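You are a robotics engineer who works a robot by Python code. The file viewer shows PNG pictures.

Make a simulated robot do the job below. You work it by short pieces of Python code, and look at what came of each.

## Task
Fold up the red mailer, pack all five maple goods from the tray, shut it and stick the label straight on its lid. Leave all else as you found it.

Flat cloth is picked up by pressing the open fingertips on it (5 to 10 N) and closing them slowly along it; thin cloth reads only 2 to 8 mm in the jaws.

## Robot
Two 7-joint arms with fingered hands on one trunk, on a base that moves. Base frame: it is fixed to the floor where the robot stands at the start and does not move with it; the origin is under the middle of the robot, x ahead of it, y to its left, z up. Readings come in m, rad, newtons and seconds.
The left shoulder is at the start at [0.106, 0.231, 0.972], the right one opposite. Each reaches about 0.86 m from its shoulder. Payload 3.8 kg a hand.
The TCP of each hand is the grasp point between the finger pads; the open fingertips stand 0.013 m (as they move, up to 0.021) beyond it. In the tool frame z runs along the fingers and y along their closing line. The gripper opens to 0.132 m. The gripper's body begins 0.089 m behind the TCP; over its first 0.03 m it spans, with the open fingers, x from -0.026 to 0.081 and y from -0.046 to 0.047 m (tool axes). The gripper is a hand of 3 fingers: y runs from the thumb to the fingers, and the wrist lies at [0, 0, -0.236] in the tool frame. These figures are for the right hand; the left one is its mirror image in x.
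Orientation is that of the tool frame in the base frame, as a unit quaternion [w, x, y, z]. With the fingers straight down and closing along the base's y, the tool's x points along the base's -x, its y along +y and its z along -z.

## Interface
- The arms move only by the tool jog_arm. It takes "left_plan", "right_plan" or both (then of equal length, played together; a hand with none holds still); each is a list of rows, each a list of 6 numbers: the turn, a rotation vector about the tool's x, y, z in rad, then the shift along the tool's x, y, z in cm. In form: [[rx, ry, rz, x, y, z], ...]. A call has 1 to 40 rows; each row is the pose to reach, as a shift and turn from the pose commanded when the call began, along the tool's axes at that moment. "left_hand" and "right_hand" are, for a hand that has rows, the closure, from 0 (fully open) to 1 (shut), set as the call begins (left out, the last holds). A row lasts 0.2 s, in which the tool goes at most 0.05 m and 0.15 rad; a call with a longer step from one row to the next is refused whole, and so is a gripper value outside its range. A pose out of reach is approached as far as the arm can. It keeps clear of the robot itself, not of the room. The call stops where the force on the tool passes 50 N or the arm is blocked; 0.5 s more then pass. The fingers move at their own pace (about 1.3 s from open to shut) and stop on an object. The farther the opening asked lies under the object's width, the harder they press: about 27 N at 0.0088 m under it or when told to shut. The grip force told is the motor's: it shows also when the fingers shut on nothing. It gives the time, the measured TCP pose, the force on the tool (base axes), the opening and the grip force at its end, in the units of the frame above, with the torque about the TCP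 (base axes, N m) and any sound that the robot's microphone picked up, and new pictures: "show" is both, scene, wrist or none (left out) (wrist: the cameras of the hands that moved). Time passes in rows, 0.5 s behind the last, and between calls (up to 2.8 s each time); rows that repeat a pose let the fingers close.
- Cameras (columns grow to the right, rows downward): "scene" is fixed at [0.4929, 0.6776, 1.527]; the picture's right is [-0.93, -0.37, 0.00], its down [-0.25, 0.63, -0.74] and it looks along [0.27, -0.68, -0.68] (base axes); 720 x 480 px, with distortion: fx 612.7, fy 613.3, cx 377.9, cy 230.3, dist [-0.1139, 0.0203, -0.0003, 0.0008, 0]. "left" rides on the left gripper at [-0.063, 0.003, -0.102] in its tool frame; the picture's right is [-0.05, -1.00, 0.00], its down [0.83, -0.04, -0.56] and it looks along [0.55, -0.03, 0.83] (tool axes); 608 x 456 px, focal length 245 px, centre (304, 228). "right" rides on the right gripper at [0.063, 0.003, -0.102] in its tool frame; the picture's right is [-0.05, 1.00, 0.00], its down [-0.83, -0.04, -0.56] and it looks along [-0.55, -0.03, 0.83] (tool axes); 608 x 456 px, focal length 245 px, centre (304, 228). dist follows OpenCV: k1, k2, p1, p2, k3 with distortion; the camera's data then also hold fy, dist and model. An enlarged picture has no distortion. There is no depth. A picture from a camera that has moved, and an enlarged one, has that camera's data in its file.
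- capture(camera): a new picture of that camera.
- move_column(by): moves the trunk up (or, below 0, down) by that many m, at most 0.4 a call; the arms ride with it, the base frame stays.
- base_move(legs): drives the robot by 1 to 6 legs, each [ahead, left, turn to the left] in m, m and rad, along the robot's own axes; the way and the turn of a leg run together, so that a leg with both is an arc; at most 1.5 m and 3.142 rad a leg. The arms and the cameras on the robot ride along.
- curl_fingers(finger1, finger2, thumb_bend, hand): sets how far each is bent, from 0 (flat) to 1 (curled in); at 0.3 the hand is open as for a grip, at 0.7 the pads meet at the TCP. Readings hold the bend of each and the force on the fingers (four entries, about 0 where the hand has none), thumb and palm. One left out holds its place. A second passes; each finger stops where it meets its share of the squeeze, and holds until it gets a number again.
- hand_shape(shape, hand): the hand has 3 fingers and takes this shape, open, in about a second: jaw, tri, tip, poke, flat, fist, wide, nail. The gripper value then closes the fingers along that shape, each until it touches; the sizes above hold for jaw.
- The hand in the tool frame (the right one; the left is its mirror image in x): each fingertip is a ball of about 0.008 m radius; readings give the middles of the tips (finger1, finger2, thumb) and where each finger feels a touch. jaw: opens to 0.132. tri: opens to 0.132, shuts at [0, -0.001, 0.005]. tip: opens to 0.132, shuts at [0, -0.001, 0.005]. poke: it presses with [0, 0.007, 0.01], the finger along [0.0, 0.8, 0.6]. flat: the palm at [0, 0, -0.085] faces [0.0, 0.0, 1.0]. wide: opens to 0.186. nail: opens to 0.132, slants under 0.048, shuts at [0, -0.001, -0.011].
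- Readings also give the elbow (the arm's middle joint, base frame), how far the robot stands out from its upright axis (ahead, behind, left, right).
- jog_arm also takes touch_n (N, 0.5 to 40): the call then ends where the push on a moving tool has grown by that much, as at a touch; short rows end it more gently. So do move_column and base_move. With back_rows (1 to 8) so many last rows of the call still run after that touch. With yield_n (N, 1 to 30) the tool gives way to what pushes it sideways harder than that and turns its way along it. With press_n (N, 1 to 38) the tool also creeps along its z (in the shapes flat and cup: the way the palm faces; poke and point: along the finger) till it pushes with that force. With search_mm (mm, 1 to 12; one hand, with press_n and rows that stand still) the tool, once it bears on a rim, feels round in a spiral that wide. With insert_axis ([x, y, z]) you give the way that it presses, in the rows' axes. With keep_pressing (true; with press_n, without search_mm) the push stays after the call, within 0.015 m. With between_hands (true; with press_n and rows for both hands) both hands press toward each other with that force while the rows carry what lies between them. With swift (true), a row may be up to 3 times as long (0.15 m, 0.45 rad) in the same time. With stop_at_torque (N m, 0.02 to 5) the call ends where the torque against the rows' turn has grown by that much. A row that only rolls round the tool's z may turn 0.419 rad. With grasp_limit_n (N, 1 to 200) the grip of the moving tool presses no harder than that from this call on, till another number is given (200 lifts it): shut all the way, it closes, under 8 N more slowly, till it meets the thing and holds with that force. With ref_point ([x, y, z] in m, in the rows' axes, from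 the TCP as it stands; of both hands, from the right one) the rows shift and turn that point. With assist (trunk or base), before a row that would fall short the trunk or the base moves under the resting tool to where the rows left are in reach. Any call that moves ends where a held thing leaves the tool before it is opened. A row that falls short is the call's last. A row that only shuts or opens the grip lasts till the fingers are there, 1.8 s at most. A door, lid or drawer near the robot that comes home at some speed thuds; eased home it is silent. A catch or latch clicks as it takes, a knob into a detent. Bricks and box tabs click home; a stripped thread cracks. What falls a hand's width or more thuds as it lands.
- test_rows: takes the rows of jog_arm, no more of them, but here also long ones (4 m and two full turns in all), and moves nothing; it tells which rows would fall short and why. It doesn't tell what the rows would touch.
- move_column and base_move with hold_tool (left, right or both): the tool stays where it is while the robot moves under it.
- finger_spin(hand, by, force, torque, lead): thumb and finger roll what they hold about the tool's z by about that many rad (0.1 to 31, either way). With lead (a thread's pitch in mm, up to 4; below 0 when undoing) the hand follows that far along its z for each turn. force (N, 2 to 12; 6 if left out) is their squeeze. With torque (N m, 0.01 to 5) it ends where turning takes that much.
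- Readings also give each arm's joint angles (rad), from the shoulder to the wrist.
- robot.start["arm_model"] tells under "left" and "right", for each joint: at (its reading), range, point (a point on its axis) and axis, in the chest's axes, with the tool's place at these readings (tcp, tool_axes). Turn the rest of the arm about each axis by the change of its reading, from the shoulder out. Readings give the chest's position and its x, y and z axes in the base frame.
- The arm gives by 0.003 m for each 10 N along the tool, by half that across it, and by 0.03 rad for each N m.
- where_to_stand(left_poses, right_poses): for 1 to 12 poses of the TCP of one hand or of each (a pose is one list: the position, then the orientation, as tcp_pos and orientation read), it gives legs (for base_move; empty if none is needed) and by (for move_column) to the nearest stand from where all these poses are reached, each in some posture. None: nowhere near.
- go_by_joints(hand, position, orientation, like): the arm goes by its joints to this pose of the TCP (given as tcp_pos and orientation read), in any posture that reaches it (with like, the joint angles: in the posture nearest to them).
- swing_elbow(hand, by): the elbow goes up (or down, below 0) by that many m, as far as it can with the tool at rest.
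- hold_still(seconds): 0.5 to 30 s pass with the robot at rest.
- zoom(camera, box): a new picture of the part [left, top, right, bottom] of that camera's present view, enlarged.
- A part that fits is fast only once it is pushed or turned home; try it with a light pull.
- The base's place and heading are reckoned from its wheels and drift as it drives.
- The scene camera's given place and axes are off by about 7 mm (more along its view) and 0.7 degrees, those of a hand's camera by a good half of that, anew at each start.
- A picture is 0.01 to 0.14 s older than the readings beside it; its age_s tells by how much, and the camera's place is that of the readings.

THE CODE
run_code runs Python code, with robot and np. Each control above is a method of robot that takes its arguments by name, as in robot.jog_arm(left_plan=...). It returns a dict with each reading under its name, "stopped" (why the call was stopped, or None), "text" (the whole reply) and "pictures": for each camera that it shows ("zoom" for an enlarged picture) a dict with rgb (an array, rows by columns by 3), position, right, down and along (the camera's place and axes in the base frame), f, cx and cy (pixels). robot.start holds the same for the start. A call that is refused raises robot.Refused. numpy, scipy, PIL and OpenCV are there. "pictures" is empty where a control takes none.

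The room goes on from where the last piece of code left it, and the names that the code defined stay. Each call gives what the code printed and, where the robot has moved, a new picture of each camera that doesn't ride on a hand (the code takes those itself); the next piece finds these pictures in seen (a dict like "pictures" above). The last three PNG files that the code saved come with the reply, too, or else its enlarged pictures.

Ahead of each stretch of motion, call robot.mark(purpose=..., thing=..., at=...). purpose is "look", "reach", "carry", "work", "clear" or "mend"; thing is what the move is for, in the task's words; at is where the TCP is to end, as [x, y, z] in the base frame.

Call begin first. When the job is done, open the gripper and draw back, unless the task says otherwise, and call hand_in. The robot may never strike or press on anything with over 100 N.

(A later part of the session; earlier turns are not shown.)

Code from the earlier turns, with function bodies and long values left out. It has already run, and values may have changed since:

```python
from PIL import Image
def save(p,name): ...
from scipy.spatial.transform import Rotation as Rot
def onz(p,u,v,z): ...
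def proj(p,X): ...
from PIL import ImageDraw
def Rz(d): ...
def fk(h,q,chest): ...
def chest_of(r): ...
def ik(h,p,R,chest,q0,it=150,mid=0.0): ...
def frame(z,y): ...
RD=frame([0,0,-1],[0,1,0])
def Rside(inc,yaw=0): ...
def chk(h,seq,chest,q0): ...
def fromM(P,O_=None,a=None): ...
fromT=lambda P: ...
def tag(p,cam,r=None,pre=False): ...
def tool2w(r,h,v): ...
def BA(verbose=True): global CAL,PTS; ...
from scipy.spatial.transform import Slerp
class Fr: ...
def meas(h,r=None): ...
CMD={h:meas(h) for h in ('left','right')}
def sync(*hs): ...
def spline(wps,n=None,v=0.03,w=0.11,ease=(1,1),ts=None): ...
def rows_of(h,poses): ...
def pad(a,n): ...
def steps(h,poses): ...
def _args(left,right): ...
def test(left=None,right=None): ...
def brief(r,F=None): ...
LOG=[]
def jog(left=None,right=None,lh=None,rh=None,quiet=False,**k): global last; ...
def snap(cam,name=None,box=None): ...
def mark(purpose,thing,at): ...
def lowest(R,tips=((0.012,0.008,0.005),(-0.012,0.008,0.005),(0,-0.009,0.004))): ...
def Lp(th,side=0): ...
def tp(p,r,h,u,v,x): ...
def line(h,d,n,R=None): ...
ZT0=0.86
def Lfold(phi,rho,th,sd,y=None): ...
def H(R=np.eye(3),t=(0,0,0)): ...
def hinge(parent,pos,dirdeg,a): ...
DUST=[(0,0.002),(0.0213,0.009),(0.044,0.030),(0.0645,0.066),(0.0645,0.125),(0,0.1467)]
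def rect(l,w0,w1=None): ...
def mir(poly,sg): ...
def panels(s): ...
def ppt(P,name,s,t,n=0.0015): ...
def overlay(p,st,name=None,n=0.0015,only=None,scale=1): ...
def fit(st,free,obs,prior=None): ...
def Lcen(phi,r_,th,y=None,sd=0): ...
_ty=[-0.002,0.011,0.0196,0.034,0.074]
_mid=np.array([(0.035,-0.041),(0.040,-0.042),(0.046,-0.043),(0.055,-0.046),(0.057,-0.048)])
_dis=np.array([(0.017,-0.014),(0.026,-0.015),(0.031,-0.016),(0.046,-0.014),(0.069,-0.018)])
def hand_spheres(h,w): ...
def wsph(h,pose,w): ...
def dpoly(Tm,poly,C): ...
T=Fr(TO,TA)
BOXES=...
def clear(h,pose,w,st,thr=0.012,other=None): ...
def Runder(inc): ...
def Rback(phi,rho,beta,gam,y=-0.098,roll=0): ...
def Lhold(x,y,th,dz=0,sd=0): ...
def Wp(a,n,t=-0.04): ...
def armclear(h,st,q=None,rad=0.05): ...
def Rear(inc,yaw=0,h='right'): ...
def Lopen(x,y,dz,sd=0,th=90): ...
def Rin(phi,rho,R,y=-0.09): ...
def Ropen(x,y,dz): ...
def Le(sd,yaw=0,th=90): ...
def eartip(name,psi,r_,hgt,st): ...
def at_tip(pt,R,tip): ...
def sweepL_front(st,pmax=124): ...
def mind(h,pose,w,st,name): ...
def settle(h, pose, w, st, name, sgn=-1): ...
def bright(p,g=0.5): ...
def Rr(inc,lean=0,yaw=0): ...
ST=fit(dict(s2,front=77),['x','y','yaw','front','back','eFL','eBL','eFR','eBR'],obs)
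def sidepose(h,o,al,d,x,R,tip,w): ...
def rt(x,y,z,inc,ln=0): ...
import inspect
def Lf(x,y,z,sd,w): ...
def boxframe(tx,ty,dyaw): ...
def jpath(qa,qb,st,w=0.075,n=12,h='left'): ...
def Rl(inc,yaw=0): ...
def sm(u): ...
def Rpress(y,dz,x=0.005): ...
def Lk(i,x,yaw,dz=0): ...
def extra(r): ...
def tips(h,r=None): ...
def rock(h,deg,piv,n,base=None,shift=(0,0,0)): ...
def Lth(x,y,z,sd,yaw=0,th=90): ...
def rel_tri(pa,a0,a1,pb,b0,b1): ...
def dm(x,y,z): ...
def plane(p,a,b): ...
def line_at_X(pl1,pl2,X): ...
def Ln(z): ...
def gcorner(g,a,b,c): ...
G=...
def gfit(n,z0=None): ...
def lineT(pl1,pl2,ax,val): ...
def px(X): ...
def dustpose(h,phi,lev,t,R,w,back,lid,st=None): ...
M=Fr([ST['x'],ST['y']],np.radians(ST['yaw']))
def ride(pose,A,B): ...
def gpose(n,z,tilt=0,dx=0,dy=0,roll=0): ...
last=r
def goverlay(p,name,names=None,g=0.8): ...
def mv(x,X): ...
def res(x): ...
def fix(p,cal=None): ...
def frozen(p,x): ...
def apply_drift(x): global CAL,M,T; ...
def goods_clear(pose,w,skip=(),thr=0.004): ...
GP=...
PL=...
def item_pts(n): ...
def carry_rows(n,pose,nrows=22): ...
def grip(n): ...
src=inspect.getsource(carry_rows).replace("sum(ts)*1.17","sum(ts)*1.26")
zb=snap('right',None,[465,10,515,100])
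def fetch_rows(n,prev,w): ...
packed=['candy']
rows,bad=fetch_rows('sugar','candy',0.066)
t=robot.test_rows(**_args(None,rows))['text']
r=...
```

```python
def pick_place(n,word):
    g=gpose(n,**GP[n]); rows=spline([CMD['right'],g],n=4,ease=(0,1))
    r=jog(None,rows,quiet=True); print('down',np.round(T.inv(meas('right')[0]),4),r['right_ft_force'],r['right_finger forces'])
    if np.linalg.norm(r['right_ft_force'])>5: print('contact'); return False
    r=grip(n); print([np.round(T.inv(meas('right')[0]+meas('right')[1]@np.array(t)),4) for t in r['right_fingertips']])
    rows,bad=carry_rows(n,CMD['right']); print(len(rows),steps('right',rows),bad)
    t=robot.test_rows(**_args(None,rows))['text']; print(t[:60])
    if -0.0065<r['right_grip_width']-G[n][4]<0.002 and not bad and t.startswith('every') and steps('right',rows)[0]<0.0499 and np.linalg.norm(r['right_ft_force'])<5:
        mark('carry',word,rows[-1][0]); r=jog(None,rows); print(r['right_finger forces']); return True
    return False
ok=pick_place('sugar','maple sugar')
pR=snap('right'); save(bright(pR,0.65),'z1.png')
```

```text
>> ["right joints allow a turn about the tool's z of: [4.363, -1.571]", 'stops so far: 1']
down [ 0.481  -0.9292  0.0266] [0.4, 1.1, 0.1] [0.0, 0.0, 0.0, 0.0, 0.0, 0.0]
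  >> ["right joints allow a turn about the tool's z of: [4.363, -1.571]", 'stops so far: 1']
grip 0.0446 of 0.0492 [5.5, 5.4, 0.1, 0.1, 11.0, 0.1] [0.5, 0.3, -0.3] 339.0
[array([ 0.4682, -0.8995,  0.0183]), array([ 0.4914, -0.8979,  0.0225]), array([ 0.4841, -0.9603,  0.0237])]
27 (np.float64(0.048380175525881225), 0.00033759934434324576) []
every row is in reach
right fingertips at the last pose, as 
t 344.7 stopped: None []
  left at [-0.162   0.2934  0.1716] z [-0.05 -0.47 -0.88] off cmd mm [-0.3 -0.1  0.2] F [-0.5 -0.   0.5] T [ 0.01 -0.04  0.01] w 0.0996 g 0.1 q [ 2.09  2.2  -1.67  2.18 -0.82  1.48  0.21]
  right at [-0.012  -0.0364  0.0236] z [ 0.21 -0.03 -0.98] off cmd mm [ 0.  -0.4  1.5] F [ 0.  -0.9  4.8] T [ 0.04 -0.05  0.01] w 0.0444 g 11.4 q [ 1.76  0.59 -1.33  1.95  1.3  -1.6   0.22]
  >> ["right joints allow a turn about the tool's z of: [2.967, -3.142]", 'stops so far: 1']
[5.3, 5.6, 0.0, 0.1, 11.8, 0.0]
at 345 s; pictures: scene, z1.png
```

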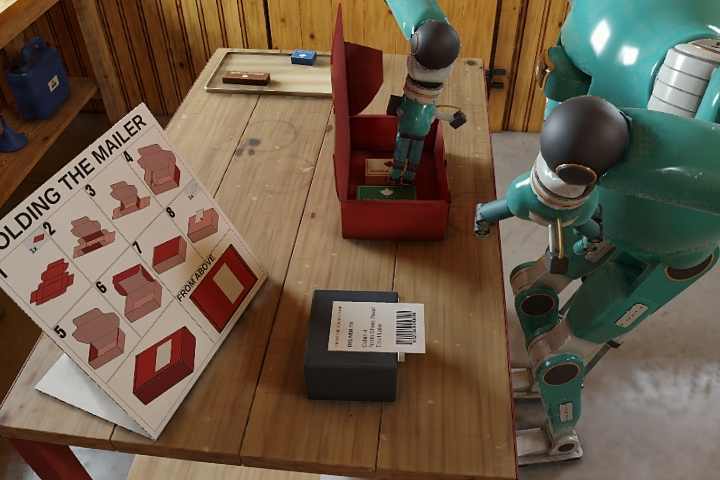

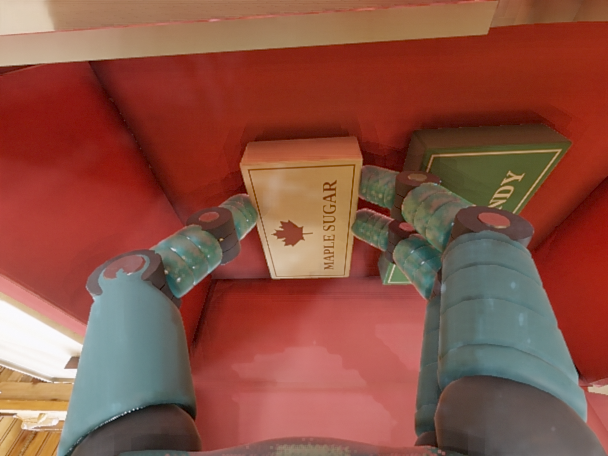

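```python
packed.append('sugar')
rows,bad=fetch_rows('fudge','sugar',0.06); print(len(rows),steps('right',rows),bad)
t=robot.test_rows(**_args(None,rows))['text']; print(t[:60])
if not bad and t.startswith('every') and steps('right',rows)[0]<0.0499:
    mark('reach','maple fudge',gpose('fudge',**GP['fudge'])[0]); r=jog(None,rows,rh=1-0.059/0.132,quiet=True); brief(r,T)
    pR=snap('right'); goverlay(pR,'z1.png',[n for n in G if n not in packed])
```

```text
22 (np.float64(0.046342378037535804), 0.08546611899674239) []
every row is in reach
right fingertips at the last pose, as 
  >> ["right joints allow a turn about the tool's z of: [4.014, -1.92]", 'stops so far: 1']
t 351.2 stopped: None []
  left at [-0.0093 -0.226   0.1714] z [-0.01 -0.47 -0.88] off cmd mm [0. 0. 0.] F [1.1 0.4 0.2] T [-0.03 -0.    0.  ] w 0.0996 g 0.0 q [ 2.09  2.2  -1.67  2.18 -0.82  1.48  0.21]
  right at [ 0.4848 -0.849   0.0642] z [ 0.22 -0.01 -0.97] off cmd mm [-0.3  2.7  0.9] F [ 0.2 -0.6 -0.2] T [0.   0.   0.02] w 0.059 g 0.1 q [ 1.63  0.96 -1.08  0.94  1.37 -1.44 -1.05]
at 351 s; pictures: scene, z1.png
```

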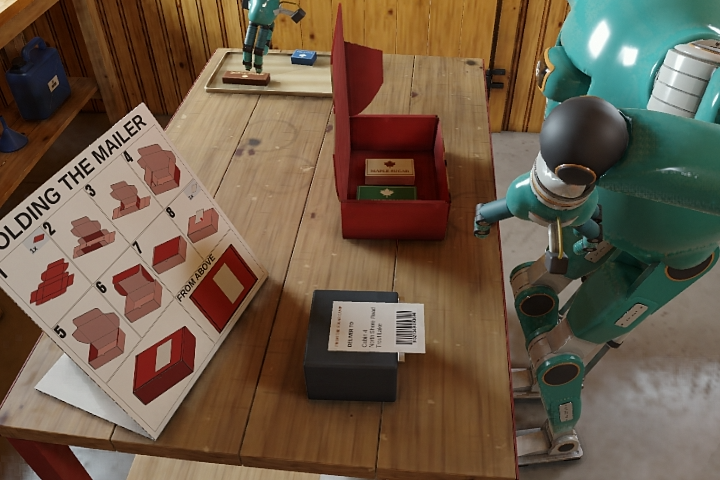

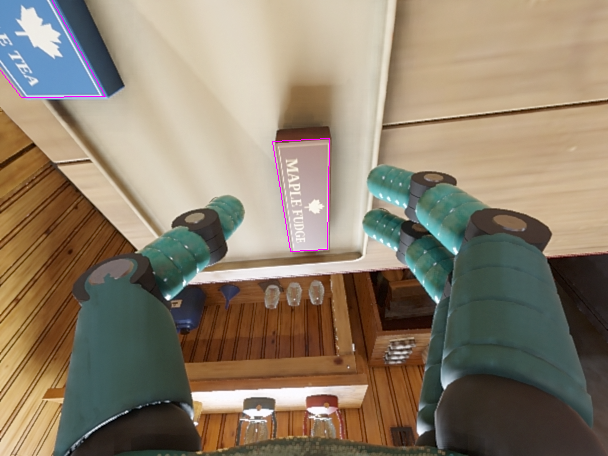

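```python
def pick_place(n,word,w=None,corr=(0,0,0)):
    g=gpose(n,**GP[n]); g=(g[0]+T.R@np.array(corr),g[1]); rows=spline([CMD['right'],g],n=4,ease=(0,1))
    r=jog(None,rows,quiet=True,rh=None if w is None else 1-w/0.132); print('down',np.round(T.inv(meas('right')[0]),4),r['right_ft_force'],r['right_finger forces'])
    if np.linalg.norm(r['right_ft_force'])>5: print('contact'); return False
    r=grip(n); print([np.round(T.inv(meas('right')[0]+meas('right')[1]@np.array(t)),4) for t in r['right_fingertips']])
    hold=(meas('right')[0],CMD['right'][1])
    rows,bad=carry_rows(n,hold); print(len(rows),steps('right',rows),bad)
    t=robot.test_rows(**_args(None,rows))['text']; print(t[:60])
    if -0.0065<r['right_grip_width']-G[n][4]<0.002 and not bad and t.startswith('every') and steps('right',rows)[0]<0.0499 and np.linalg.norm(r['right_ft_force'])<5:
        mark('carry',word,rows[-1][0]); r=jog(None,rows); print(r['right_finger forces']); return True
    return False
ok=pick_place('fudge','maple fudge',0.047,(0.001,-0.0015,-0.0015))
pR=snap('right'); save(bright(pR,0.65),'z1.png')
```

```text
>> ["right joints allow a turn about the tool's z of: [4.189, -1.92]", 'stops so far: 1']
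down [ 0.4945 -0.8538  0.0241] [0.4, -1.4, -0.6] [0.0, 0.0, 0.1, 0.0, 0.0, 0.0]
  >> ["right joints allow a turn about the tool's z of: [4.189, -1.92]", 'stops so far: 1']
grip 0.0271 of 0.0314 [5.3, 5.4, 0.1, 0.0, 10.8, 0.0] [0.0, 0.8, 0.4] 353.9
[array([ 0.4852, -0.8317,  0.0157]), array([ 0.5091, -0.8327,  0.0212]), array([ 0.4937, -0.8764,  0.0196])]
28 (np.float64(0.048318003793055855), 0.013253718869008568) []
every row is in reach
right fingertips at the last pose, as 
t 359.9 stopped: None []
  left at [-0.1619  0.2935  0.1715] z [-0.05 -0.47 -0.88] off cmd mm [-0.1 -0.1  0.1] F [-0.2 -0.2  0.5] T [ 0.03 -0.    0.02] w 0.0996 g 0.1 q [ 2.09  2.2  -1.67  2.18 -0.82  1.48  0.21]
  right at [-0.0195  0.0401  0.039 ] z [ 0.23 -0.   -0.97] off cmd mm [-0.8  1.6  1.4] F [-0.1 -0.1  1.6] T [ 0.03  0.01 -0.02] w 0.0276 g 12.1 q [ 1.86  0.4  -1.34  1.78  1.33 -1.57  0.26]
  >> ["right joints allow a turn about the tool's z of: [2.967, -3.316]", 'stops so far: 1']
[5.1, 6.4, 0.0, 0.0, 11.9, 0.0]
at 360 s; pictures: scene, z1.png
```

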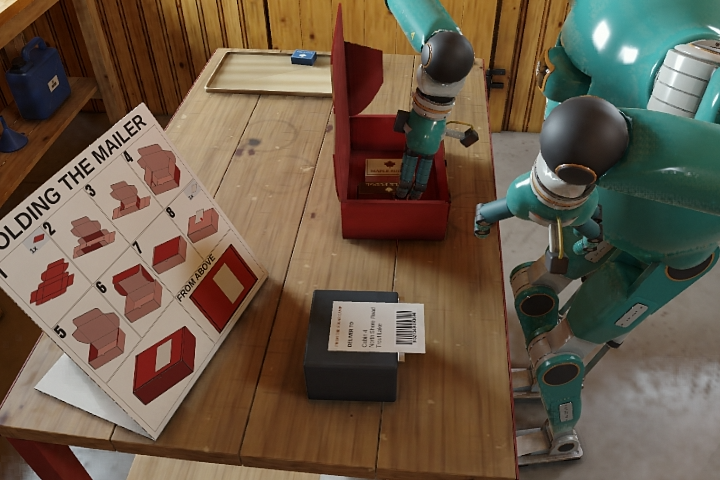

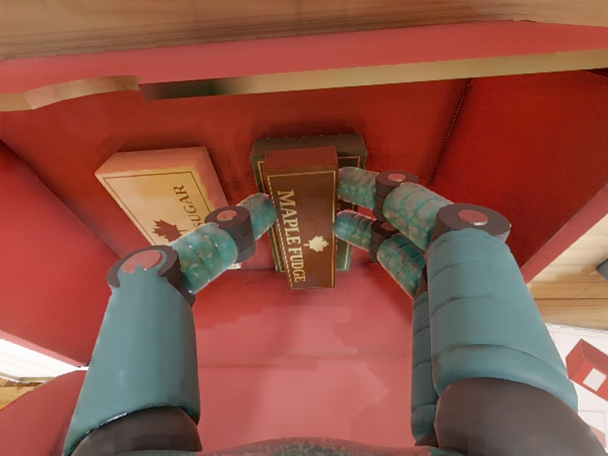

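```python
import inspect
packed.append('fudge')
rows,bad=fetch_rows('tea','fudge',0.056)
print(len(rows),steps('right',rows),bad)
t=robot.test_rows(**_args(None,rows))['text']; print(t[:200])
if not bad and t.startswith('every') and steps('right',rows)[0]<0.0499:
    rows2=[rows[0]]+rows
    mark('reach','maple tea',gpose('tea',**GP['tea'])[0])
    r=jog(None,rows,rh=1-0.056/0.132)
    p=snap('right'); goverlay(p,'r1.png',['tea','toffee'])
    snap('scene','s1.png')
```

```text
23 (np.float64(0.04460023173637354), 0.05968776465705755) []
every row is in reach
right fingertips at the last pose, as now bent (base frame): [[1.09, -0.46, 0.918], [1.114, -0.456, 0.921], [1.109, -0.501, 0.923]]
t 365.9 stopped: None []
  left at [-0.1617  0.2936  0.1714] z [-0.05 -0.47 -0.88] off cmd mm [0.  0.1 0. ] F [ 0.2 -0.3 -0.3] T [ 0.01 -0.03  0.01] w 0.0996 g 0.0 q [ 2.09  2.2  -1.67  2.18 -0.82  1.48  0.21]
  right at [ 0.1937 -0.4676  0.0638] z [ 0.12 -0.08 -0.99] off cmd mm [ 0.1 -0.7 -1. ] F [ 0.3 -0.   0. ] T [0.01 0.01 0.01] w 0.0554 g 0.1 q [ 1.48  1.29 -1.05  1.28  1.46 -1.51 -0.99]
  >> ["right joints allow a turn about the tool's z of: [4.014, -1.92]", 'stops so far: 1']
at 366 s; pictures: scene, r1.png, s1.png
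```

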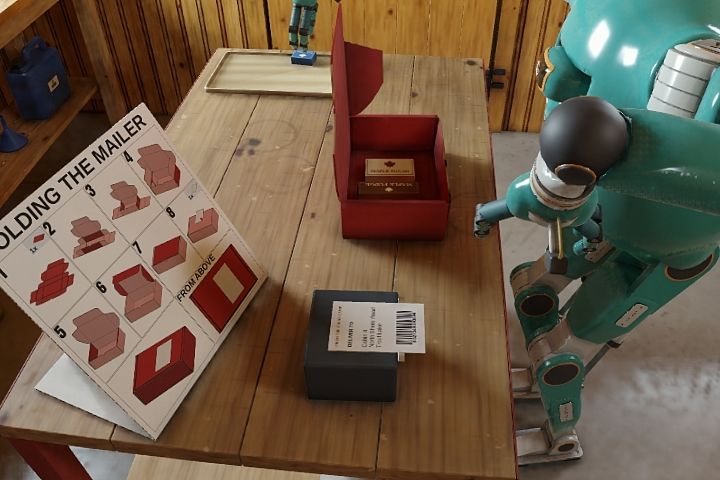

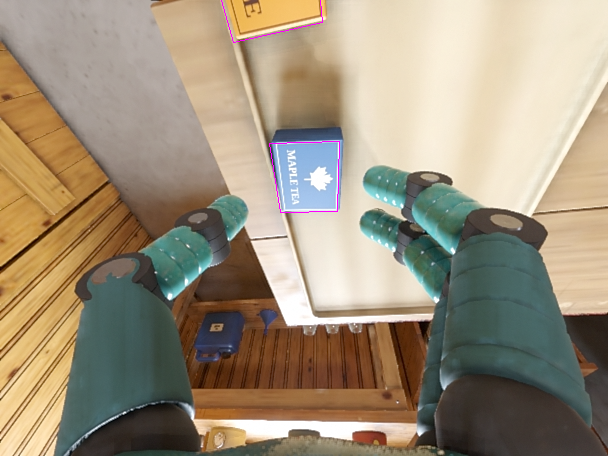

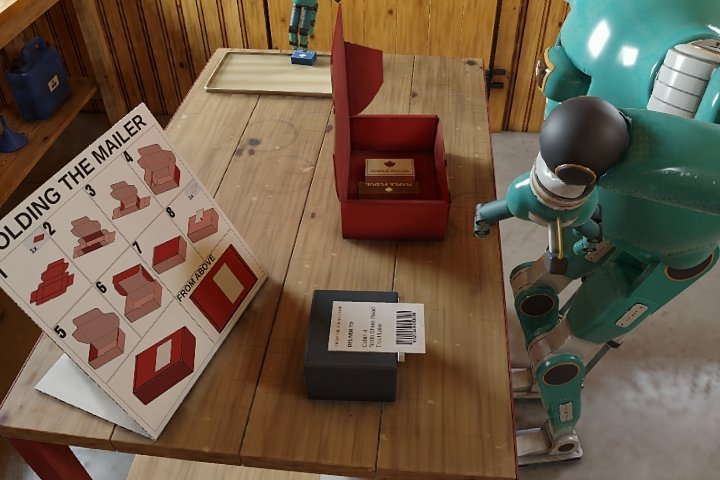

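```python
g=gpose('tea',**GP['tea'])
for w in (0.056,0.045,0.036): print(w,goods_clear(g,w,skip=['candy','sugar','fudge','tea']))
ok=pick_place('tea','maple tea',None,(0,0,0.0))
print(ok)
snap('right','r1.png'); snap('scene','s1.png',box=[300,60,480,260])
```

```text
0.056 [('floor', 'f1_tip', np.float64(3.0))]
0.045 [('rimR', 'th_tip', np.float64(1.5)), ('floor', 'f1_tip', np.float64(3.3))]
0.036 [('rimR', 'th_tip', np.float64(-0.1)), ('floor', 'f1_tip', np.float64(3.5))]
  >> ["right joints allow a turn about the tool's z of: [4.014, -1.92]", 'stops so far: 1']
down [ 0.41   -0.9587  0.0256] [0.4, -0.2, -0.3] [0.1, 0.0, 0.1, 0.0, 0.0, 0.1]
  >> ["right joints allow a turn about the tool's z of: [4.014, -1.92]", 'stops so far: 1']
grip 0.0349 of 0.0394 [5.3, 5.2, 0.0, 0.0, 9.8, 0.0] [0.3, 0.7, 0.7] 368.6
[array([ 0.402 , -0.9314,  0.0171]), array([ 0.4254, -0.9326,  0.0212]), array([ 0.4083, -0.9835,  0.0231])]
26 (np.float64(0.047508965532844824), 0.021462301435407498) []
every row is in reach
right fingertips at the last pose, as 
t 374.1 stopped: None []
  left at [-0.1619  0.2935  0.1715] z [-0.05 -0.47 -0.88] off cmd mm [-0.1 -0.1  0.1] F [0.1 0.5 0. ] T [0.02 0.02 0.  ] w 0.0996 g 0.1 q [ 2.09  2.2  -1.68  2.18 -0.82  1.48  0.21]
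  right at [ 0.0257 -0.0397  0.0423] z [ 0.14 -0.05 -0.99] off cmd mm [-0.7 -1.4  0.6] F [-0.7 -0.8  2.3] T [ 0.02 -0.02 -0.01] w 0.0345 g 12.3 q [ 1.8   0.6  -1.3   1.77  1.42 -1.6   0.03]
  >> ["right joints allow a turn about the tool's z of: [2.967, -2.967]", 'stops so far: 1']
[5.7, 5.3, 0.1, 0.0, 11.3, 0.0]
True
at 374 s; pictures: scene, r1.png, s1.png
```

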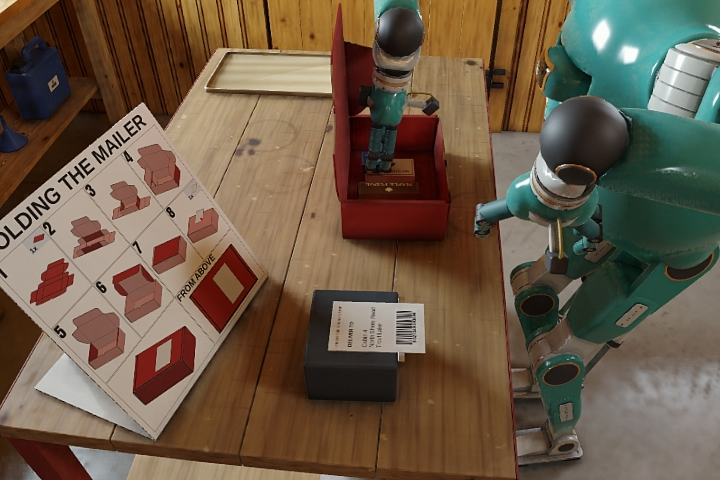

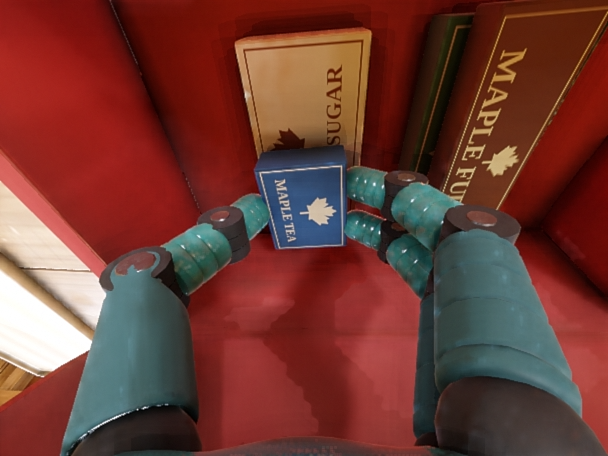

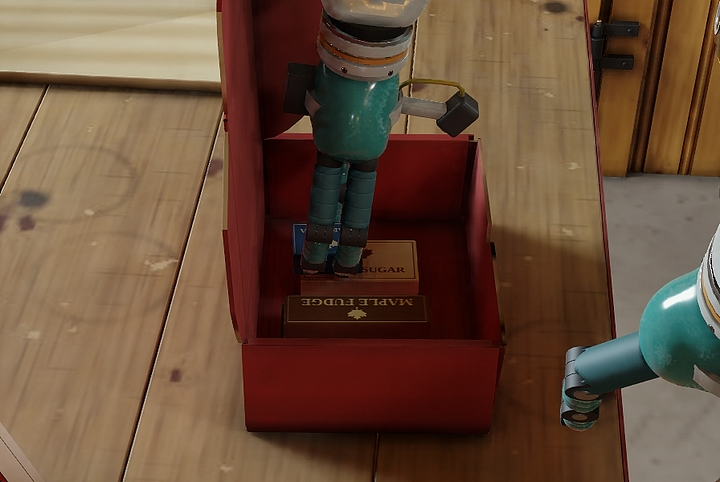

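```python
packed.append('tea')
rows,bad=fetch_rows('toffee','tea',0.056)
print(len(rows),steps('right',rows),bad)
t=robot.test_rows(**_args(None,rows))['text']; print(t[:200])
if not bad and t.startswith('every') and steps('right',rows)[0]<0.0499:
    mark('reach','maple toffee',gpose('toffee',**GP['toffee'])[0])
    r=jog(None,rows,rh=1-0.056/0.132)
    p=snap('right'); goverlay(p,'r1.png',['toffee'])
    snap('scene','s1.png',box=[300,60,480,260])
```

```text
20 (np.float64(0.042658290851358305), 0.056167882258913594) []
every row is in reach
right fingertips at the last pose, as now bent (base frame): [[0.999, -0.485, 0.919], [1.022, -0.477, 0.919], [1.025, -0.53, 0.924]]
t 379.3 stopped: None []
  left at [-0.1618  0.2935  0.1714] z [-0.05 -0.47 -0.88] off cmd mm [0. 0. 0.] F [ 0.   0.4 -0.4] T [0.   0.   0.02] w 0.0996 g 0.1 q [ 2.09  2.2  -1.66  2.18 -0.82  1.49  0.21]
  right at [ 0.1026 -0.4599  0.0668] z [-0.01 -0.07 -1.  ] off cmd mm [-0.3  0.8  1.7] F [ 0.8 -0.9  0.6] T [-0.01  0.01  0.01] w 0.0555 g 0.1 q [ 1.46  1.48 -1.1   1.6   1.61 -1.57 -0.96]
  >> ["right joints allow a turn about the tool's z of: [3.84, -1.92]", 'stops so far: 1']
at 379 s; pictures: scene, r1.png, s1.png
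```

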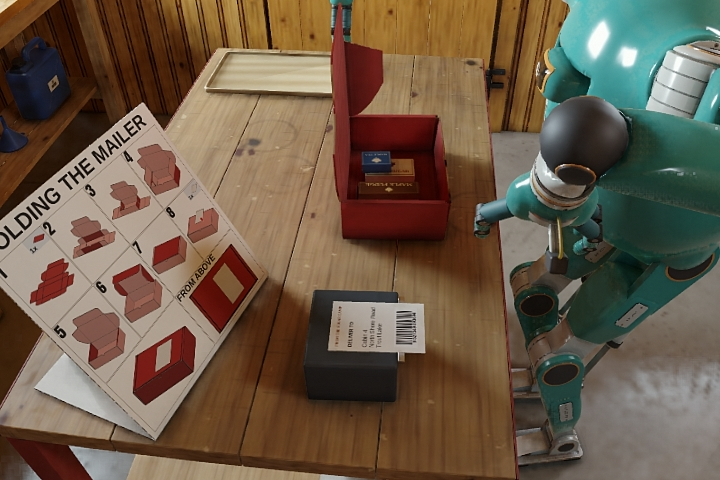

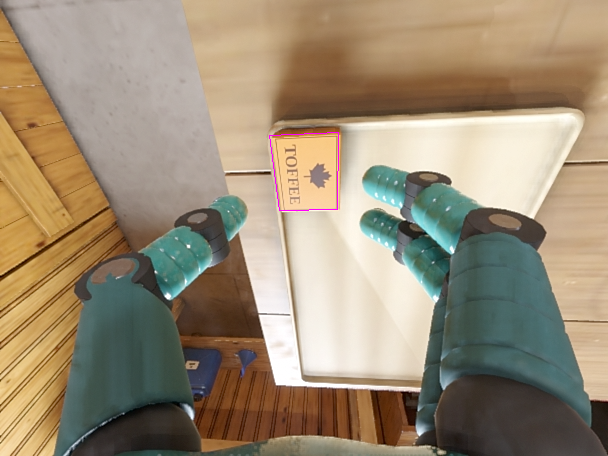

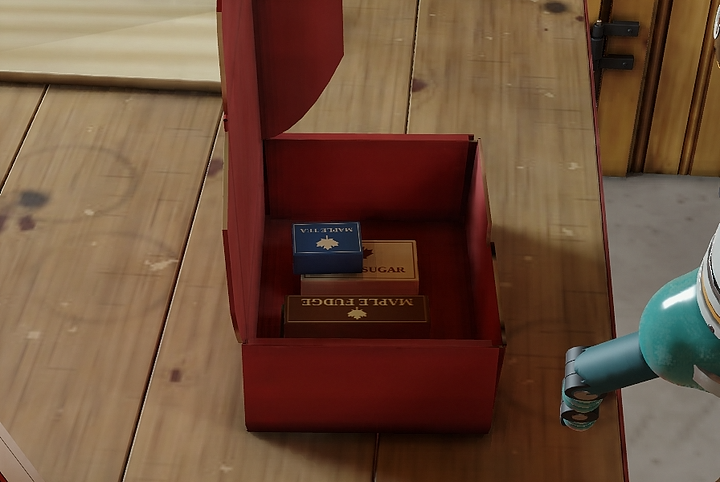

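```python
g=gpose('toffee',**GP['toffee'])
for w in (0.056,0.045,0.036): print(w,goods_clear(g,w,skip=['candy','sugar','fudge','tea','toffee']))
ok=pick_place('toffee','maple toffee',None,(0,-0.0005,-0.0008))
print(ok)
snap('right','r1.png'); snap('scene','s1.png',box=[300,60,480,260])
```

```text
0.056 [('floor', 'f1_tip', np.float64(4.0))]
0.045 [('rimR', 'th_tip', np.float64(2.7))]
0.036 [('rimR', 'th_tip', np.float64(0.5))]
  >> ["right joints allow a turn about the tool's z of: [3.84, -1.92]", 'stops so far: 1']
down [ 0.3148 -0.9585  0.0238] [1.1, -0.4, 0.2] [0.0, 0.1, 0.1, 0.0, 0.1, 0.0]
  >> ["right joints allow a turn about the tool's z of: [3.84, -1.92]", 'stops so far: 1']
grip 0.0368 of 0.0393 [5.2, 5.0, 0.0, 0.0, 9.7, 0.0] [-1.1, 0.6, -0.3] 382.0
[array([ 0.3025, -0.9305,  0.017 ]), array([ 0.3271, -0.9315,  0.0168]), array([ 0.315 , -0.9835,  0.0217])]
22 (np.float64(0.046917874339075065), 0.010575999435012865) []
every row is in reach
right fingertips at the last pose, as 
t 386.7 stopped: None []
  left at [-0.162   0.2934  0.1716] z [-0.05 -0.47 -0.88] off cmd mm [-0.3 -0.1  0.2] F [-0.2  0.2  0.3] T [-0.02 -0.02 -0.02] w 0.0996 g 0.1 q [ 2.09  2.2  -1.68  2.18 -0.82  1.48  0.21]
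  right at [-0.0221 -0.0372  0.0414] z [ 0.   -0.07 -1.  ] off cmd mm [ 0.3 -0.6  1.4] F [-0.4 -0.8  4.2] T [-0.01  0.01 -0.01] w 0.0368 g 11.9 q [ 1.78  0.57 -1.27  1.8   1.54 -1.64  0.09]
  >> ["right joints allow a turn about the tool's z of: [2.967, -2.967]", 'stops so far: 1']
[6.3, 5.3, 0.0, 0.0, 11.8, 0.1]
True
at 387 s; pictures: scene, r1.png, s1.png
```

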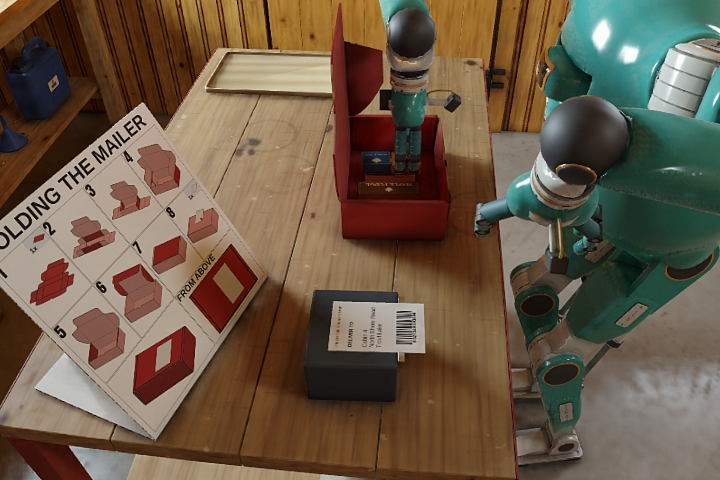

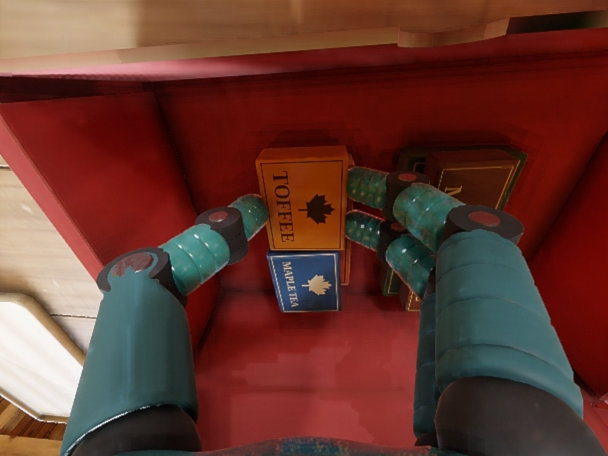

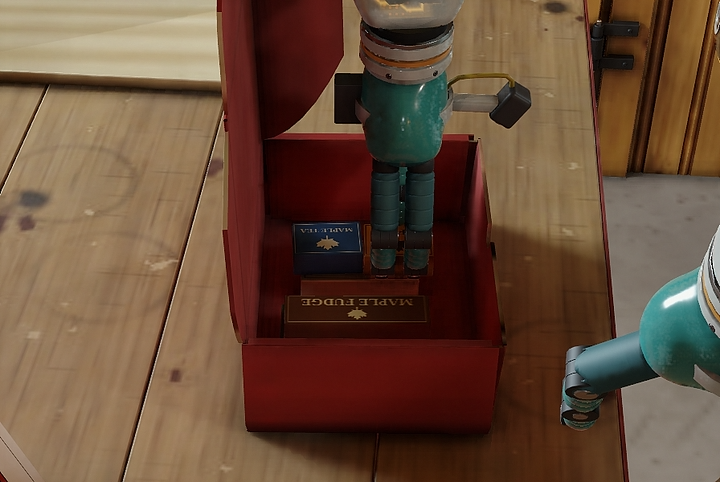

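```python
packed.append('toffee')
snap('scene','b1.png',box=[40,190,280,440])
snap('scene','b2.png',box=[160,170,270,290])
p=snap('scene',box=[280,0,500,260]); overlay(p,ST,'s1.png')
print(ST)
print(DUST); print(BOXES)
```

```text
{'x': np.float64(0.7604030503699264), 'y': np.float64(-0.11092477878631338), 'z': 0, 'yaw': np.float64(20.496489627181948), 'pitch': 0, 'roll': 0, 'front': 87.04096106365789, 'back': 92.95031146337409, 'lid': -5.935861803046721, 'tuck': 0.0, 'eFR': 90, 'eFL': 90, 'eBR': 90, 'eBL': 90, 'dR': 85.32049613621234, 'dL': 0.0, 'oR': 90.70009600003996, 'oL': 89.95126759915547, 'sR': 97, 'sL': 88, 'iR': 83, 'iL': 92}
[(0, 0.002), (0.0213, 0.009), (0.044, 0.03), (0.0645, 0.066), (0.0645, 0.125), (0, 0.1467)]
{'table': ((-0.002, -1.025, -0.12), (0.65, 0, 0)), 'disp': ((0.112, -0.21, 0), (0.262, -0.083, 0.078)), 'tray': ((0.285, -0.995, 0), (0.615, -0.8, 0.04))}
at 387 s; pictures: b1.png, b2.png, s1.png
```

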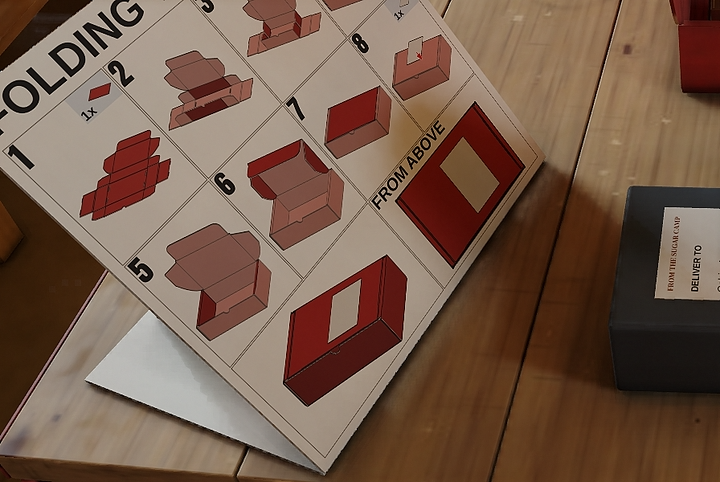

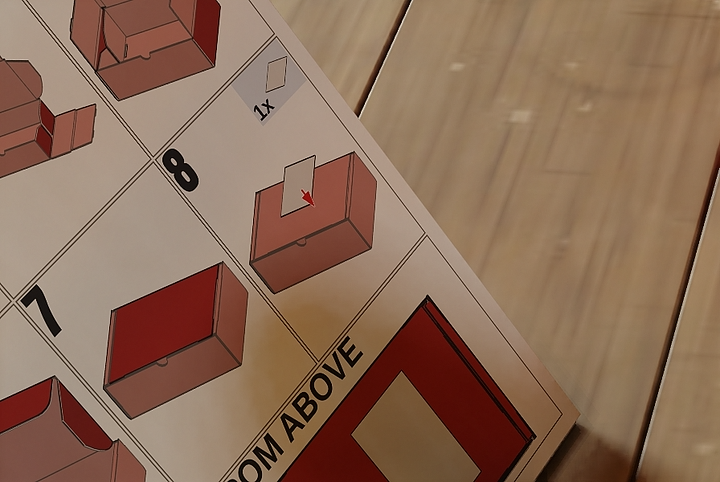

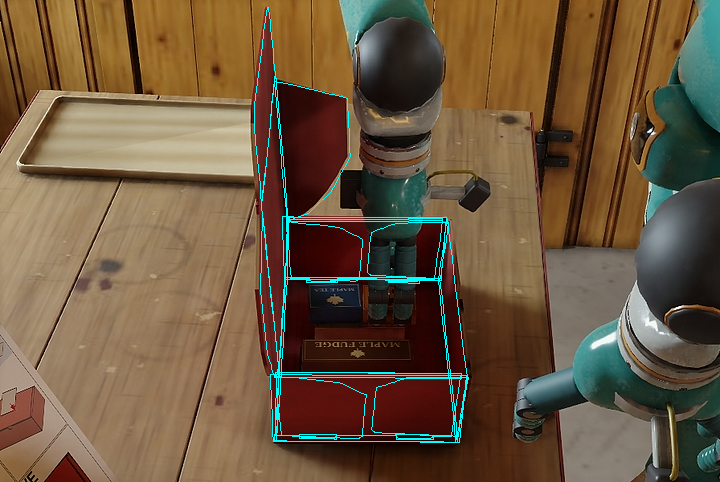

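```python
print(_ty,_mid,_dis)
ch=chest_of(last)
for h in ('left','right'):
    _,_,pt,_=fk(h,last[h+'_joint angles'],ch); print(h,'shoulder',np.round(M.inv(pt[1]),3),'elbow',np.round(M.inv(pt[3]),3))
def Ls(beta,side,yaw=0):
    # left hand from the left; side = angle of z from vertical; beta = direction of thumb->fingers as seen along Y (0 up, 90 toward robot)
    z=Rz(yaw)@np.array([0,-np.sin(np.radians(side)),-np.cos(np.radians(side))])
    b=np.radians(beta); y=np.array([-np.sin(b),0,np.cos(b)]); y[1]=-(y[0]*z[0]+y[2]*z[2])/z[1]
    return frame(z,y/np.linalg.norm(y))
q0=np.array(last['left_joint angles'])
for side in (60,80):
  for name,bs in (('Q',[90,60,30,0,-25]),('P',[90,130,165,200,230,260,290])):
    q=q0.copy()
    for b in bs:
        p,R=M.P([0.075,0.085,0.25],Ls(b,side)); q,e,pt=ik('left',p,R,ch,q)
        print(side,name,b,np.round(q,2),round(e,4),'elbow',np.round(M.inv(pt[3]),2))
```

```text
[-0.002, 0.011, 0.0196, 0.034, 0.074] [[ 0.032 -0.041]
 [ 0.038 -0.042]
 [ 0.046 -0.043]
 [ 0.055 -0.046]
 [ 0.057 -0.048]] [[ 0.0165 -0.0115]
 [ 0.026  -0.013 ]
 [ 0.031  -0.016 ]
 [ 0.046  -0.014 ]
 [ 0.069  -0.018 ]]
left shoulder [-0.377  0.166  0.297] elbow [-0.44   0.476  0.37 ]
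right shoulder [-0.348 -0.302  0.291] elbow [-0.025 -0.318  0.28 ]
60 Q 90 [ 2.04  1.39 -1.67  1.61 -0.22  1.05  0.18] 0.0 elbow [-0.19  0.42  0.39]
60 Q 60 [ 2.13  1.38 -1.8   1.6  -0.15  1.04  0.7 ] 0.0 elbow [-0.2   0.41  0.41]
60 Q 30 [ 2.21  1.37 -1.92  1.6  -0.09  1.04  1.17] 0.0 elbow [-0.2   0.41  0.42]
60 Q 0 [ 2.28  1.35 -2.03  1.6  -0.02  1.04  1.58] 0.0 elbow [-0.2   0.4   0.43]
60 Q -25 [ 2.34  1.34 -2.12  1.6   0.04  1.04  1.91] 0.0001 elbow [-0.2   0.39  0.44]
60 P 90 [ 2.04  1.39 -1.67  1.61 -0.22  1.05  0.18] 0.0 elbow [-0.19  0.42  0.39]
60 P 130 [ 1.92  1.39 -1.5   1.61 -0.31  1.07 -0.52] 0.0 elbow [-0.19  0.42  0.38]
60 P 165 [ 1.83  1.39 -1.37  1.61 -0.38  1.09 -1.04] 0.0 elbow [-0.19  0.42  0.36]
60 P 200 [ 1.75  1.38 -1.26  1.6  -0.43  1.11 -1.53] 0.0 elbow [-0.19  0.43  0.35]
60 P 230 [ 1.68  1.36 -1.16  1.6  -0.49  1.12 -1.98] 0.0 elbow [-0.19  0.43  0.34]
60 P 260 [ 1.6   1.34 -1.03  1.6  -0.56  1.15 -2.5 ] 0.0 elbow [-0.19  0.43  0.32]
60 P 290 [ 1.45  1.27 -0.79  1.59 -0.7   1.22 -2.99] 0.0 elbow [-0.18  0.43  0.29]
80 Q 90 [ 1.9   1.4  -1.72  1.59  0.21  1.07 -0.23] 0.0 elbow [-0.19  0.42  0.37]
80 Q 60 [ 1.98  1.39 -1.84  1.59  0.27  1.08  0.25] 0.0 elbow [-0.19  0.42  0.38]
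80 Q 30 [ 2.06  1.37 -1.96  1.59  0.33  1.09  0.72] 0.0 elbow [-0.19  0.41  0.39]
80 Q 0 [ 2.13  1.35 -2.07  1.59  0.4   1.11  1.19] 0.0 elbow [-0.19  0.41  0.4 ]
80 Q -25 [ 2.2   1.33 -2.17  1.59  0.45  1.13  1.58] 0.0 elbow [-0.19  0.4   0.41]
80 P 90 [ 1.9   1.4  -1.72  1.59  0.21  1.07 -0.23] 0.0 elbow [-0.19  0.42  0.37]
80 P 130 [ 1.79  1.4  -1.56  1.6   0.13  1.06 -0.86] 0.0002 elbow [-0.2   0.43  0.35]
80 P 165 [ 1.69  1.4  -1.43  1.59  0.05  1.05 -1.41] 0.0001 elbow [-0.2   0.43  0.34]
80 P 200 [ 1.6   1.38 -1.29  1.59 -0.02  1.05 -1.95] 0.0 elbow [-0.2   0.44  0.32]
80 P 230 [ 1.52  1.37 -1.17  1.59 -0.09  1.05 -2.41] 0.0 elbow [-0.2   0.44  0.31]
80 P 260 [ 1.43  1.35 -1.05  1.59 -0.16  1.06 -2.88] 0.0 elbow [-0.2   0.44  0.29]
80 P 290 [ 1.07  1.04 -0.33  1.57 -0.72  1.25 -2.99] 0.0001 elbow [-0.19  0.41  0.18]
at 387 s; pictures: none, as the robot has not moved
```

```python
p=snap('right'); q=fix(p)
def Mz(q,u,v,z):
    X=onz(q,u,v,ZT0+z); return np.round(M.inv(X),4)
p2=snap('right','r1.png',box=[230,120,550,360]); q2=fix(p2)
im=Image.open('r1.png').convert('RGB'); 
im=Image.fromarray((255*(np.asarray(im)/255.)**0.6).astype(np.uint8)); d=ImageDraw.Draw(im)
for n,(x,y,z) in PL.items():
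    g=G[n]; c=[M.p([x+a*g[3]/2,y+b*g[4]/2,z+g[5]]) for a,b in ((1,1),(1,-1),(-1,-1),(-1,1),(1,1))]
    d.line([tuple(u) for u in proj(q2,np.array(c))],fill=(0,255,255))
im.save('r1.png')
print([ (i,r['time_s'],r['right_grip_width'],r['right_ft_force'],np.round(M.inv(np.array(r['right_tcp_pos'])),4)) for i,r in enumerate(LOG) if np.linalg.norm(r['right_ft_force'])>14])
```

```text
[(32, 153.4, 0.0869, [-0.4, -1.5, 21.7], array([-0.0867, -0.0365,  0.0166])), (35, 161.3, 0.0898, [2.0, -2.0, 16.5], array([-0.085 , -0.0366,  0.0164])), (36, 165.1, 0.0886, [2.1, 1.2, 19.0], array([-0.0858, -0.0345,  0.0166])), (37, 168.0, 0.091, [0.5, 1.3, 18.0], array([-0.0848, -0.0348,  0.0161])), (38, 170.1, 0.0899, [-0.6, -0.6, 17.9], array([-0.086 , -0.0369,  0.0171])), (39, 174.3, 0.0889, [-0.2, -1.8, 18.0], array([-0.0862, -0.037 ,  0.0171])), (40, 176.4, 0.0891, [0.8, -1.6, 18.5], array([-0.0862, -0.0369,  0.0172])), (50, 207.4, 0.0784, [-0.5, 2.4, 16.3], array([-0.1326, -0.0961,  0.063 ])), (70, 263.6, 0.013, [-4.3, -2.1, 20.2], array([-0.115 , -0.1819,  0.0355])), (71, 264.7, 0.0131, [-2.3, -5.4, 28.1], array([-0.1135, -0.1811,  0.0345])), (72, 266.6, 0.0131, [-3.1, -2.5, 28.7], array([-0.1134, -0.1801,  0.0354]))]
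at 387 s; pictures: r1.png
```

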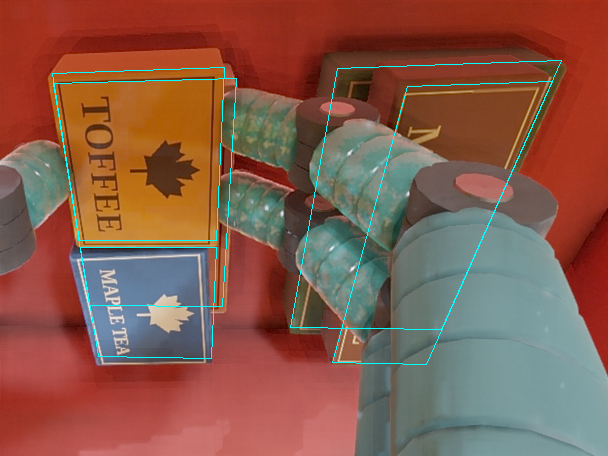

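```python
from scipy.optimize import brentq
def hand_tips(h,w):
    sx=1 if h=='right' else -1; ty=w/2+0.008
    return np.array([sx*0.012,ty,0.005]),np.array([-sx*0.012,ty,0.005]),np.array([0,-ty,0.0045])
def stt(**k): s=dict(ST); s.update(k); return s
def tuckpose(al,lid,w,s_=0.054,side=78,Yf=0.084):
    st=stt(tuck=al,lid=lid); P=panels(st); f1,f2,th=hand_tips('left',w)
    Po=ppt(P,'tuck',s_,Yf,-0.0095); Ld=P['lid'][0]
    def pose(b):
        R=M.R@Ls(b,side); n=P['tuck'][0][:3,2]
        f=f1 if (R@f1)@n>(R@f2)@n else f2
        return Po-R@f,R
    def gap(b):
        p,R=pose(b); return ((p+R@th-Ld[:3,3])@Ld[:3,2])-0.0095
    b=brentq(gap,-45,75); p,R=pose(b)
    return (p,R),st,b,((p+R@th-Ld[:3,3])@Ld[:3,:3])
WT=0.06
wR=0.075; RP=M.P([-0.047,-0.0452,0.0062],RD); RPm=M.P([-0.047,-0.0452,0.0157],RD)
print('right',clear('right',RPm,wR,ST,0.012))
for al in (0,15,30,45,60,75,90,100,108):
    lid=-6-4*min(al,40)/40
    po,st,b,t=tuckpose(al,lid,WT); print(al,round(b),np.round(t,3),np.round(M.inv(po[0]),3),clear('left',po,WT,st,0.008,other=(RPm,wR)),clear('right',RPm,wR,st,0.03)[-1:])
```

```text
right [('base', 'f1_tip', 0), ('front', 'f1_m', 11), ('eFR', 'th_m', 7), ('oR', 'th_m', 9), ('sR', 'th_m', 9), ('iR', 'th_m', 3), ('table', 'f1_tip', 3)]
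0 -27 [0.135 0.1   0.01 ] [0.09  0.097 0.246] [('lid', 'th_tip', 0), ('dL', 'th_d', 2), ('tuck', 'f1_tip', 0)] [('table', 'f1_tip', 3)]
15 -17 [0.134 0.1   0.01 ] [0.088 0.097 0.246] [('lid', 'th_tip', 0), ('dL', 'th_d', 1), ('tuck', 'f1_tip', 0)] [('table', 'f1_tip', 3)]
30 -8 [0.131 0.1   0.01 ] [0.085 0.097 0.245] [('lid', 'th_d', 0), ('dL', 'th_m', -1), ('tuck', 'f1_tip', 0)] [('table', 'f1_tip', 3)]
45 1 [0.127 0.1   0.01 ] [0.081 0.097 0.241] [('lid', 'th_d', -1), ('dL', 'th_m', -4), ('tuck', 'f1_tip', 0)] [('table', 'f1_tip', 3)]
60 9 [0.121 0.1   0.009] [0.075 0.096 0.235] [('lid', 'th_d', -2), ('dL', 'th_m', -7), ('tuck', 'f1_tip', 0)] [('table', 'f1_tip', 3)]
75 16 [0.113 0.099 0.009] [0.07  0.096 0.226] [('lid', 'th_d', -3), ('dL', 'th_m', -8), ('tuck', 'f1_tip', 0)] [('table', 'f1_tip', 3)]
90 20 [0.102 0.099 0.01 ] [0.066 0.096 0.215] [('lid', 'th_d', -4), ('dL', 'th_m', -10), ('tuck', 'f1_tip', 0)] [('table', 'f1_tip', 3)]
100 21 [0.094 0.098 0.009] [0.065 0.095 0.206] [('lid', 'th_d', -4), ('dL', 'th_m', -10), ('tuck', 'f1_tip', 0)] [('table', 'f1_tip', 3)]
108 20 [0.085 0.099 0.01 ] [0.064 0.095 0.198] [('lid', 'th_d', -4), ('dL', 'th_m', -10), ('tuck', 'f1_tip', 0)] [('table', 'f1_tip', 3)]
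at 387 s; pictures: none, as the robot has not moved
```

```python
def tuckpose(al,lid,w,s_=0.054,side=78,Yf=0.084,yaw=0):
    st=stt(tuck=al,lid=lid); P=panels(st); f1,f2,th=hand_tips('left',w)
    Po=ppt(P,'tuck',s_,Yf,-0.0095); Ld=P['lid'][0]
    def pose(b):
        R=M.R@Ls(b,side,yaw); n=P['tuck'][0][:3,2]
        f=f1 if (R@f1)@n>(R@f2)@n else f2
        return Po-R@f,R
    def gap(b):
        p,R=pose(b); return ((p+R@th-Ld[:3,3])@Ld[:3,2])-0.0095
    b=brentq(gap,-45,75); p,R=pose(b)
    return (p,R),st,b,((p+R@th-Ld[:3,3])@Ld[:3,:3])
def tk(al):
    lid=-6-4*min(al,40)/40
    return tuckpose(al,lid,WT,0.054,np.interp(al,[0,108],[82,76]),np.interp(al,[0,108],[0.086,0.080]),np.interp(al,[0,30,60,108],[0,8,18,30]))
q=q0.copy()
for al in (0,15,30,45,60,75,90,100,108):
    po,st,b,t=tk(al); q,e,pt=ik('left',*po,ch,q)
    C,r_,N=wsph('left',po,WT); dd={k:(dpoly(*panels(st)[k],C)-r_) for k in ('tuck','lid','dL')}
    nt=[i for i,n in enumerate(N) if not n.endswith('tip')]
    print(al,round(b),np.round(t,3),np.round(M.inv(po[0]),3),{k:(N[nt[v[nt].argmin()]],round(1000*v[nt].min(),1)) for k,v in dd.items()},np.round(q,2),[c for c in clear('left',po,WT,st,0.008,other=(RPm,wR)) if c[0] not in dd])
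```

```text
0 -27 [0.134 0.097 0.01 ] [0.09  0.096 0.245] {'tuck': ('f1_d', np.float64(0.6)), 'lid': ('th_d', np.float64(0.7)), 'dL': ('th_p', np.float64(1.6))} [ 1.94  1.35 -1.84  1.5   0.31  1.15  1.72] []
15 -17 [0.133 0.097 0.01 ] [0.087 0.096 0.246] {'tuck': ('f1_d', np.float64(0.6)), 'lid': ('th_d', np.float64(0.6)), 'dL': ('th_d', np.float64(1.7))} [ 1.93  1.41 -1.81  1.59  0.29  1.04  1.56] []
30 -8 [0.13  0.098 0.009] [0.085 0.097 0.245] {'tuck': ('f1_d', np.float64(0.7)), 'lid': ('th_d', np.float64(0.4)), 'dL': ('th_d', np.float64(1.3))} [ 1.92  1.46 -1.78  1.68  0.28  0.92  1.41] []
45 1 [0.127 0.101 0.01 ] [0.08  0.098 0.241] {'tuck': ('f1_d', np.float64(0.8)), 'lid': ('th_d', np.float64(0.4)), 'dL': ('th_d', np.float64(0.9))} [ 1.9   1.53 -1.75  1.79  0.27  0.79  1.24] []
60 10 [0.123 0.106 0.01 ] [0.073 0.1   0.237] {'tuck': ('f1_d', np.float64(1.2)), 'lid': ('th_d', np.float64(0.4)), 'dL': ('th_d', np.float64(0.6))} [ 1.86  1.59 -1.71  1.9   0.27  0.65  1.06] []
75 18 [0.118 0.11  0.01 ] [0.068 0.102 0.229] {'tuck': ('f1_d', np.float64(1.8)), 'lid': ('th_d', np.float64(0.9)), 'dL': ('th_d', np.float64(0.4))} [ 1.83  1.64 -1.67  1.99  0.27  0.55  0.9 ] []
90 23 [0.11  0.114 0.009] [0.064 0.104 0.22 ] {'tuck': ('f1_d', np.float64(2.6)), 'lid': ('th_d', np.float64(3.0)), 'dL': ('th_d', np.float64(0.5))} [ 1.78  1.67 -1.64  2.06  0.29  0.44  0.75] []
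100 25 [0.104 0.117 0.01 ] [0.062 0.104 0.212] {'tuck': ('f1_d', np.float64(3.1)), 'lid': ('th_d', np.float64(4.7)), 'dL': ('th_d', np.float64(0.7))} [ 1.74  1.68 -1.61  2.1   0.32  0.37  0.67] []
108 26 [0.097 0.118 0.009] [0.061 0.105 0.205] {'tuck': ('f1_d', np.float64(3.6)), 'lid': ('th_d', np.float64(6.0)), 'dL': ('th_d', np.float64(0.8))} [ 1.7   1.69 -1.59  2.13  0.36  0.32  0.6 ] []
at 387 s; pictures: none, as the robot has not moved
```

```python
def tk(al):
    lid=-6-4*min(al,40)/40
    return tuckpose(al,lid,WT,0.054,np.interp(al,[0,108],[86,80]),np.interp(al,[0,108],[0.072,0.064]),np.interp(al,[0,30,60,108],[3,10,19,30]))
q=q0.copy()
for al in (0,15,30,45,60,75,90,100,108):
    po,st,b,t=tk(al); q,e,pt=ik('left',*po,ch,q)
    C,r_,N=wsph('left',po,WT); dd={k:(dpoly(*panels(st)[k],C)-r_) for k in ('tuck','lid','dL')}
    nt=[i for i,n in enumerate(N) if not n.endswith('tip')]
    print(al,round(b),np.round(t,3),np.round(M.inv(po[0]),3),{k:(N[nt[v[nt].argmin()]],float(round(1000*v[nt].min(),1))) for k,v in dd.items()},np.round(q,2),[c for c in clear('left',po,WT,st,0.008,other=(RPm,wR)) if c[0] not in dd])
print(M.inv(CMD['left'][0]), np.round(M.R.T@CMD['left'][1],2))
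```

```text
0 -26 [0.134 0.076 0.009] [0.09  0.079 0.244] {'tuck': ('f1_d', 0.3), 'lid': ('th_d', 0.9), 'dL': ('th_p', 2.4)} [ 1.91  1.35 -1.83  1.58  0.41  1.05  1.63] []
15 -17 [0.132 0.077 0.009] [0.087 0.079 0.245] {'tuck': ('f1_d', 0.3), 'lid': ('th_d', 0.7), 'dL': ('th_m', 4.8)} [ 1.9   1.41 -1.79  1.66  0.4   0.95  1.47] []
30 -8 [0.13  0.078 0.009] [0.084 0.08  0.244] {'tuck': ('f1_d', 0.4), 'lid': ('th_d', 0.6), 'dL': ('th_m', 4.4)} [ 1.88  1.45 -1.76  1.74  0.39  0.85  1.31] []
45 1 [0.126 0.081 0.009] [0.08  0.081 0.241] {'tuck': ('f1_d', 0.5), 'lid': ('th_d', 0.5), 'dL': ('th_m', 4.0)} [ 1.85  1.51 -1.72  1.84  0.4   0.73  1.13] []
60 10 [0.122 0.086 0.009] [0.073 0.083 0.235] {'tuck': ('f1_d', 0.9), 'lid': ('th_d', 0.5), 'dL': ('th_m', 3.6)} [ 1.8   1.57 -1.67  1.95  0.42  0.6   0.92] []
75 17 [0.116 0.091 0.01 ] [0.068 0.085 0.228] {'tuck': ('f1_d', 1.5), 'lid': ('th_d', 0.4), 'dL': ('th_d', 2.0)} [ 1.75  1.61 -1.62  2.02  0.44  0.5   0.74] []
90 23 [0.108 0.095 0.01 ] [0.064 0.086 0.218] {'tuck': ('f1_d', 2.3), 'lid': ('th_d', 0.5), 'dL': ('th_d', 1.9)} [ 1.68  1.63 -1.56  2.09  0.5   0.41  0.56] []
100 24 [0.101 0.097 0.01 ] [0.062 0.087 0.21 ] {'tuck': ('f1_d', 2.8), 'lid': ('th_d', 0.7), 'dL': ('th_d', 2.0)} [ 1.62  1.64 -1.52  2.13  0.55  0.34  0.45] []
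108 24 [0.094 0.098 0.009] [0.061 0.087 0.203] {'tuck': ('f1_d', 3.3), 'lid': ('th_d', 0.8), 'dL': ('th_d', 2.4)} [ 1.57  1.65 -1.47  2.15  0.62  0.29  0.36] []
[-0.1618  0.2935  0.1714] [[-0.09 -0.99 -0.05]
 [-0.88  0.1  -0.47]
 [ 0.47  0.   -0.88]]
at 387 s; pictures: none, as the robot has not moved
```

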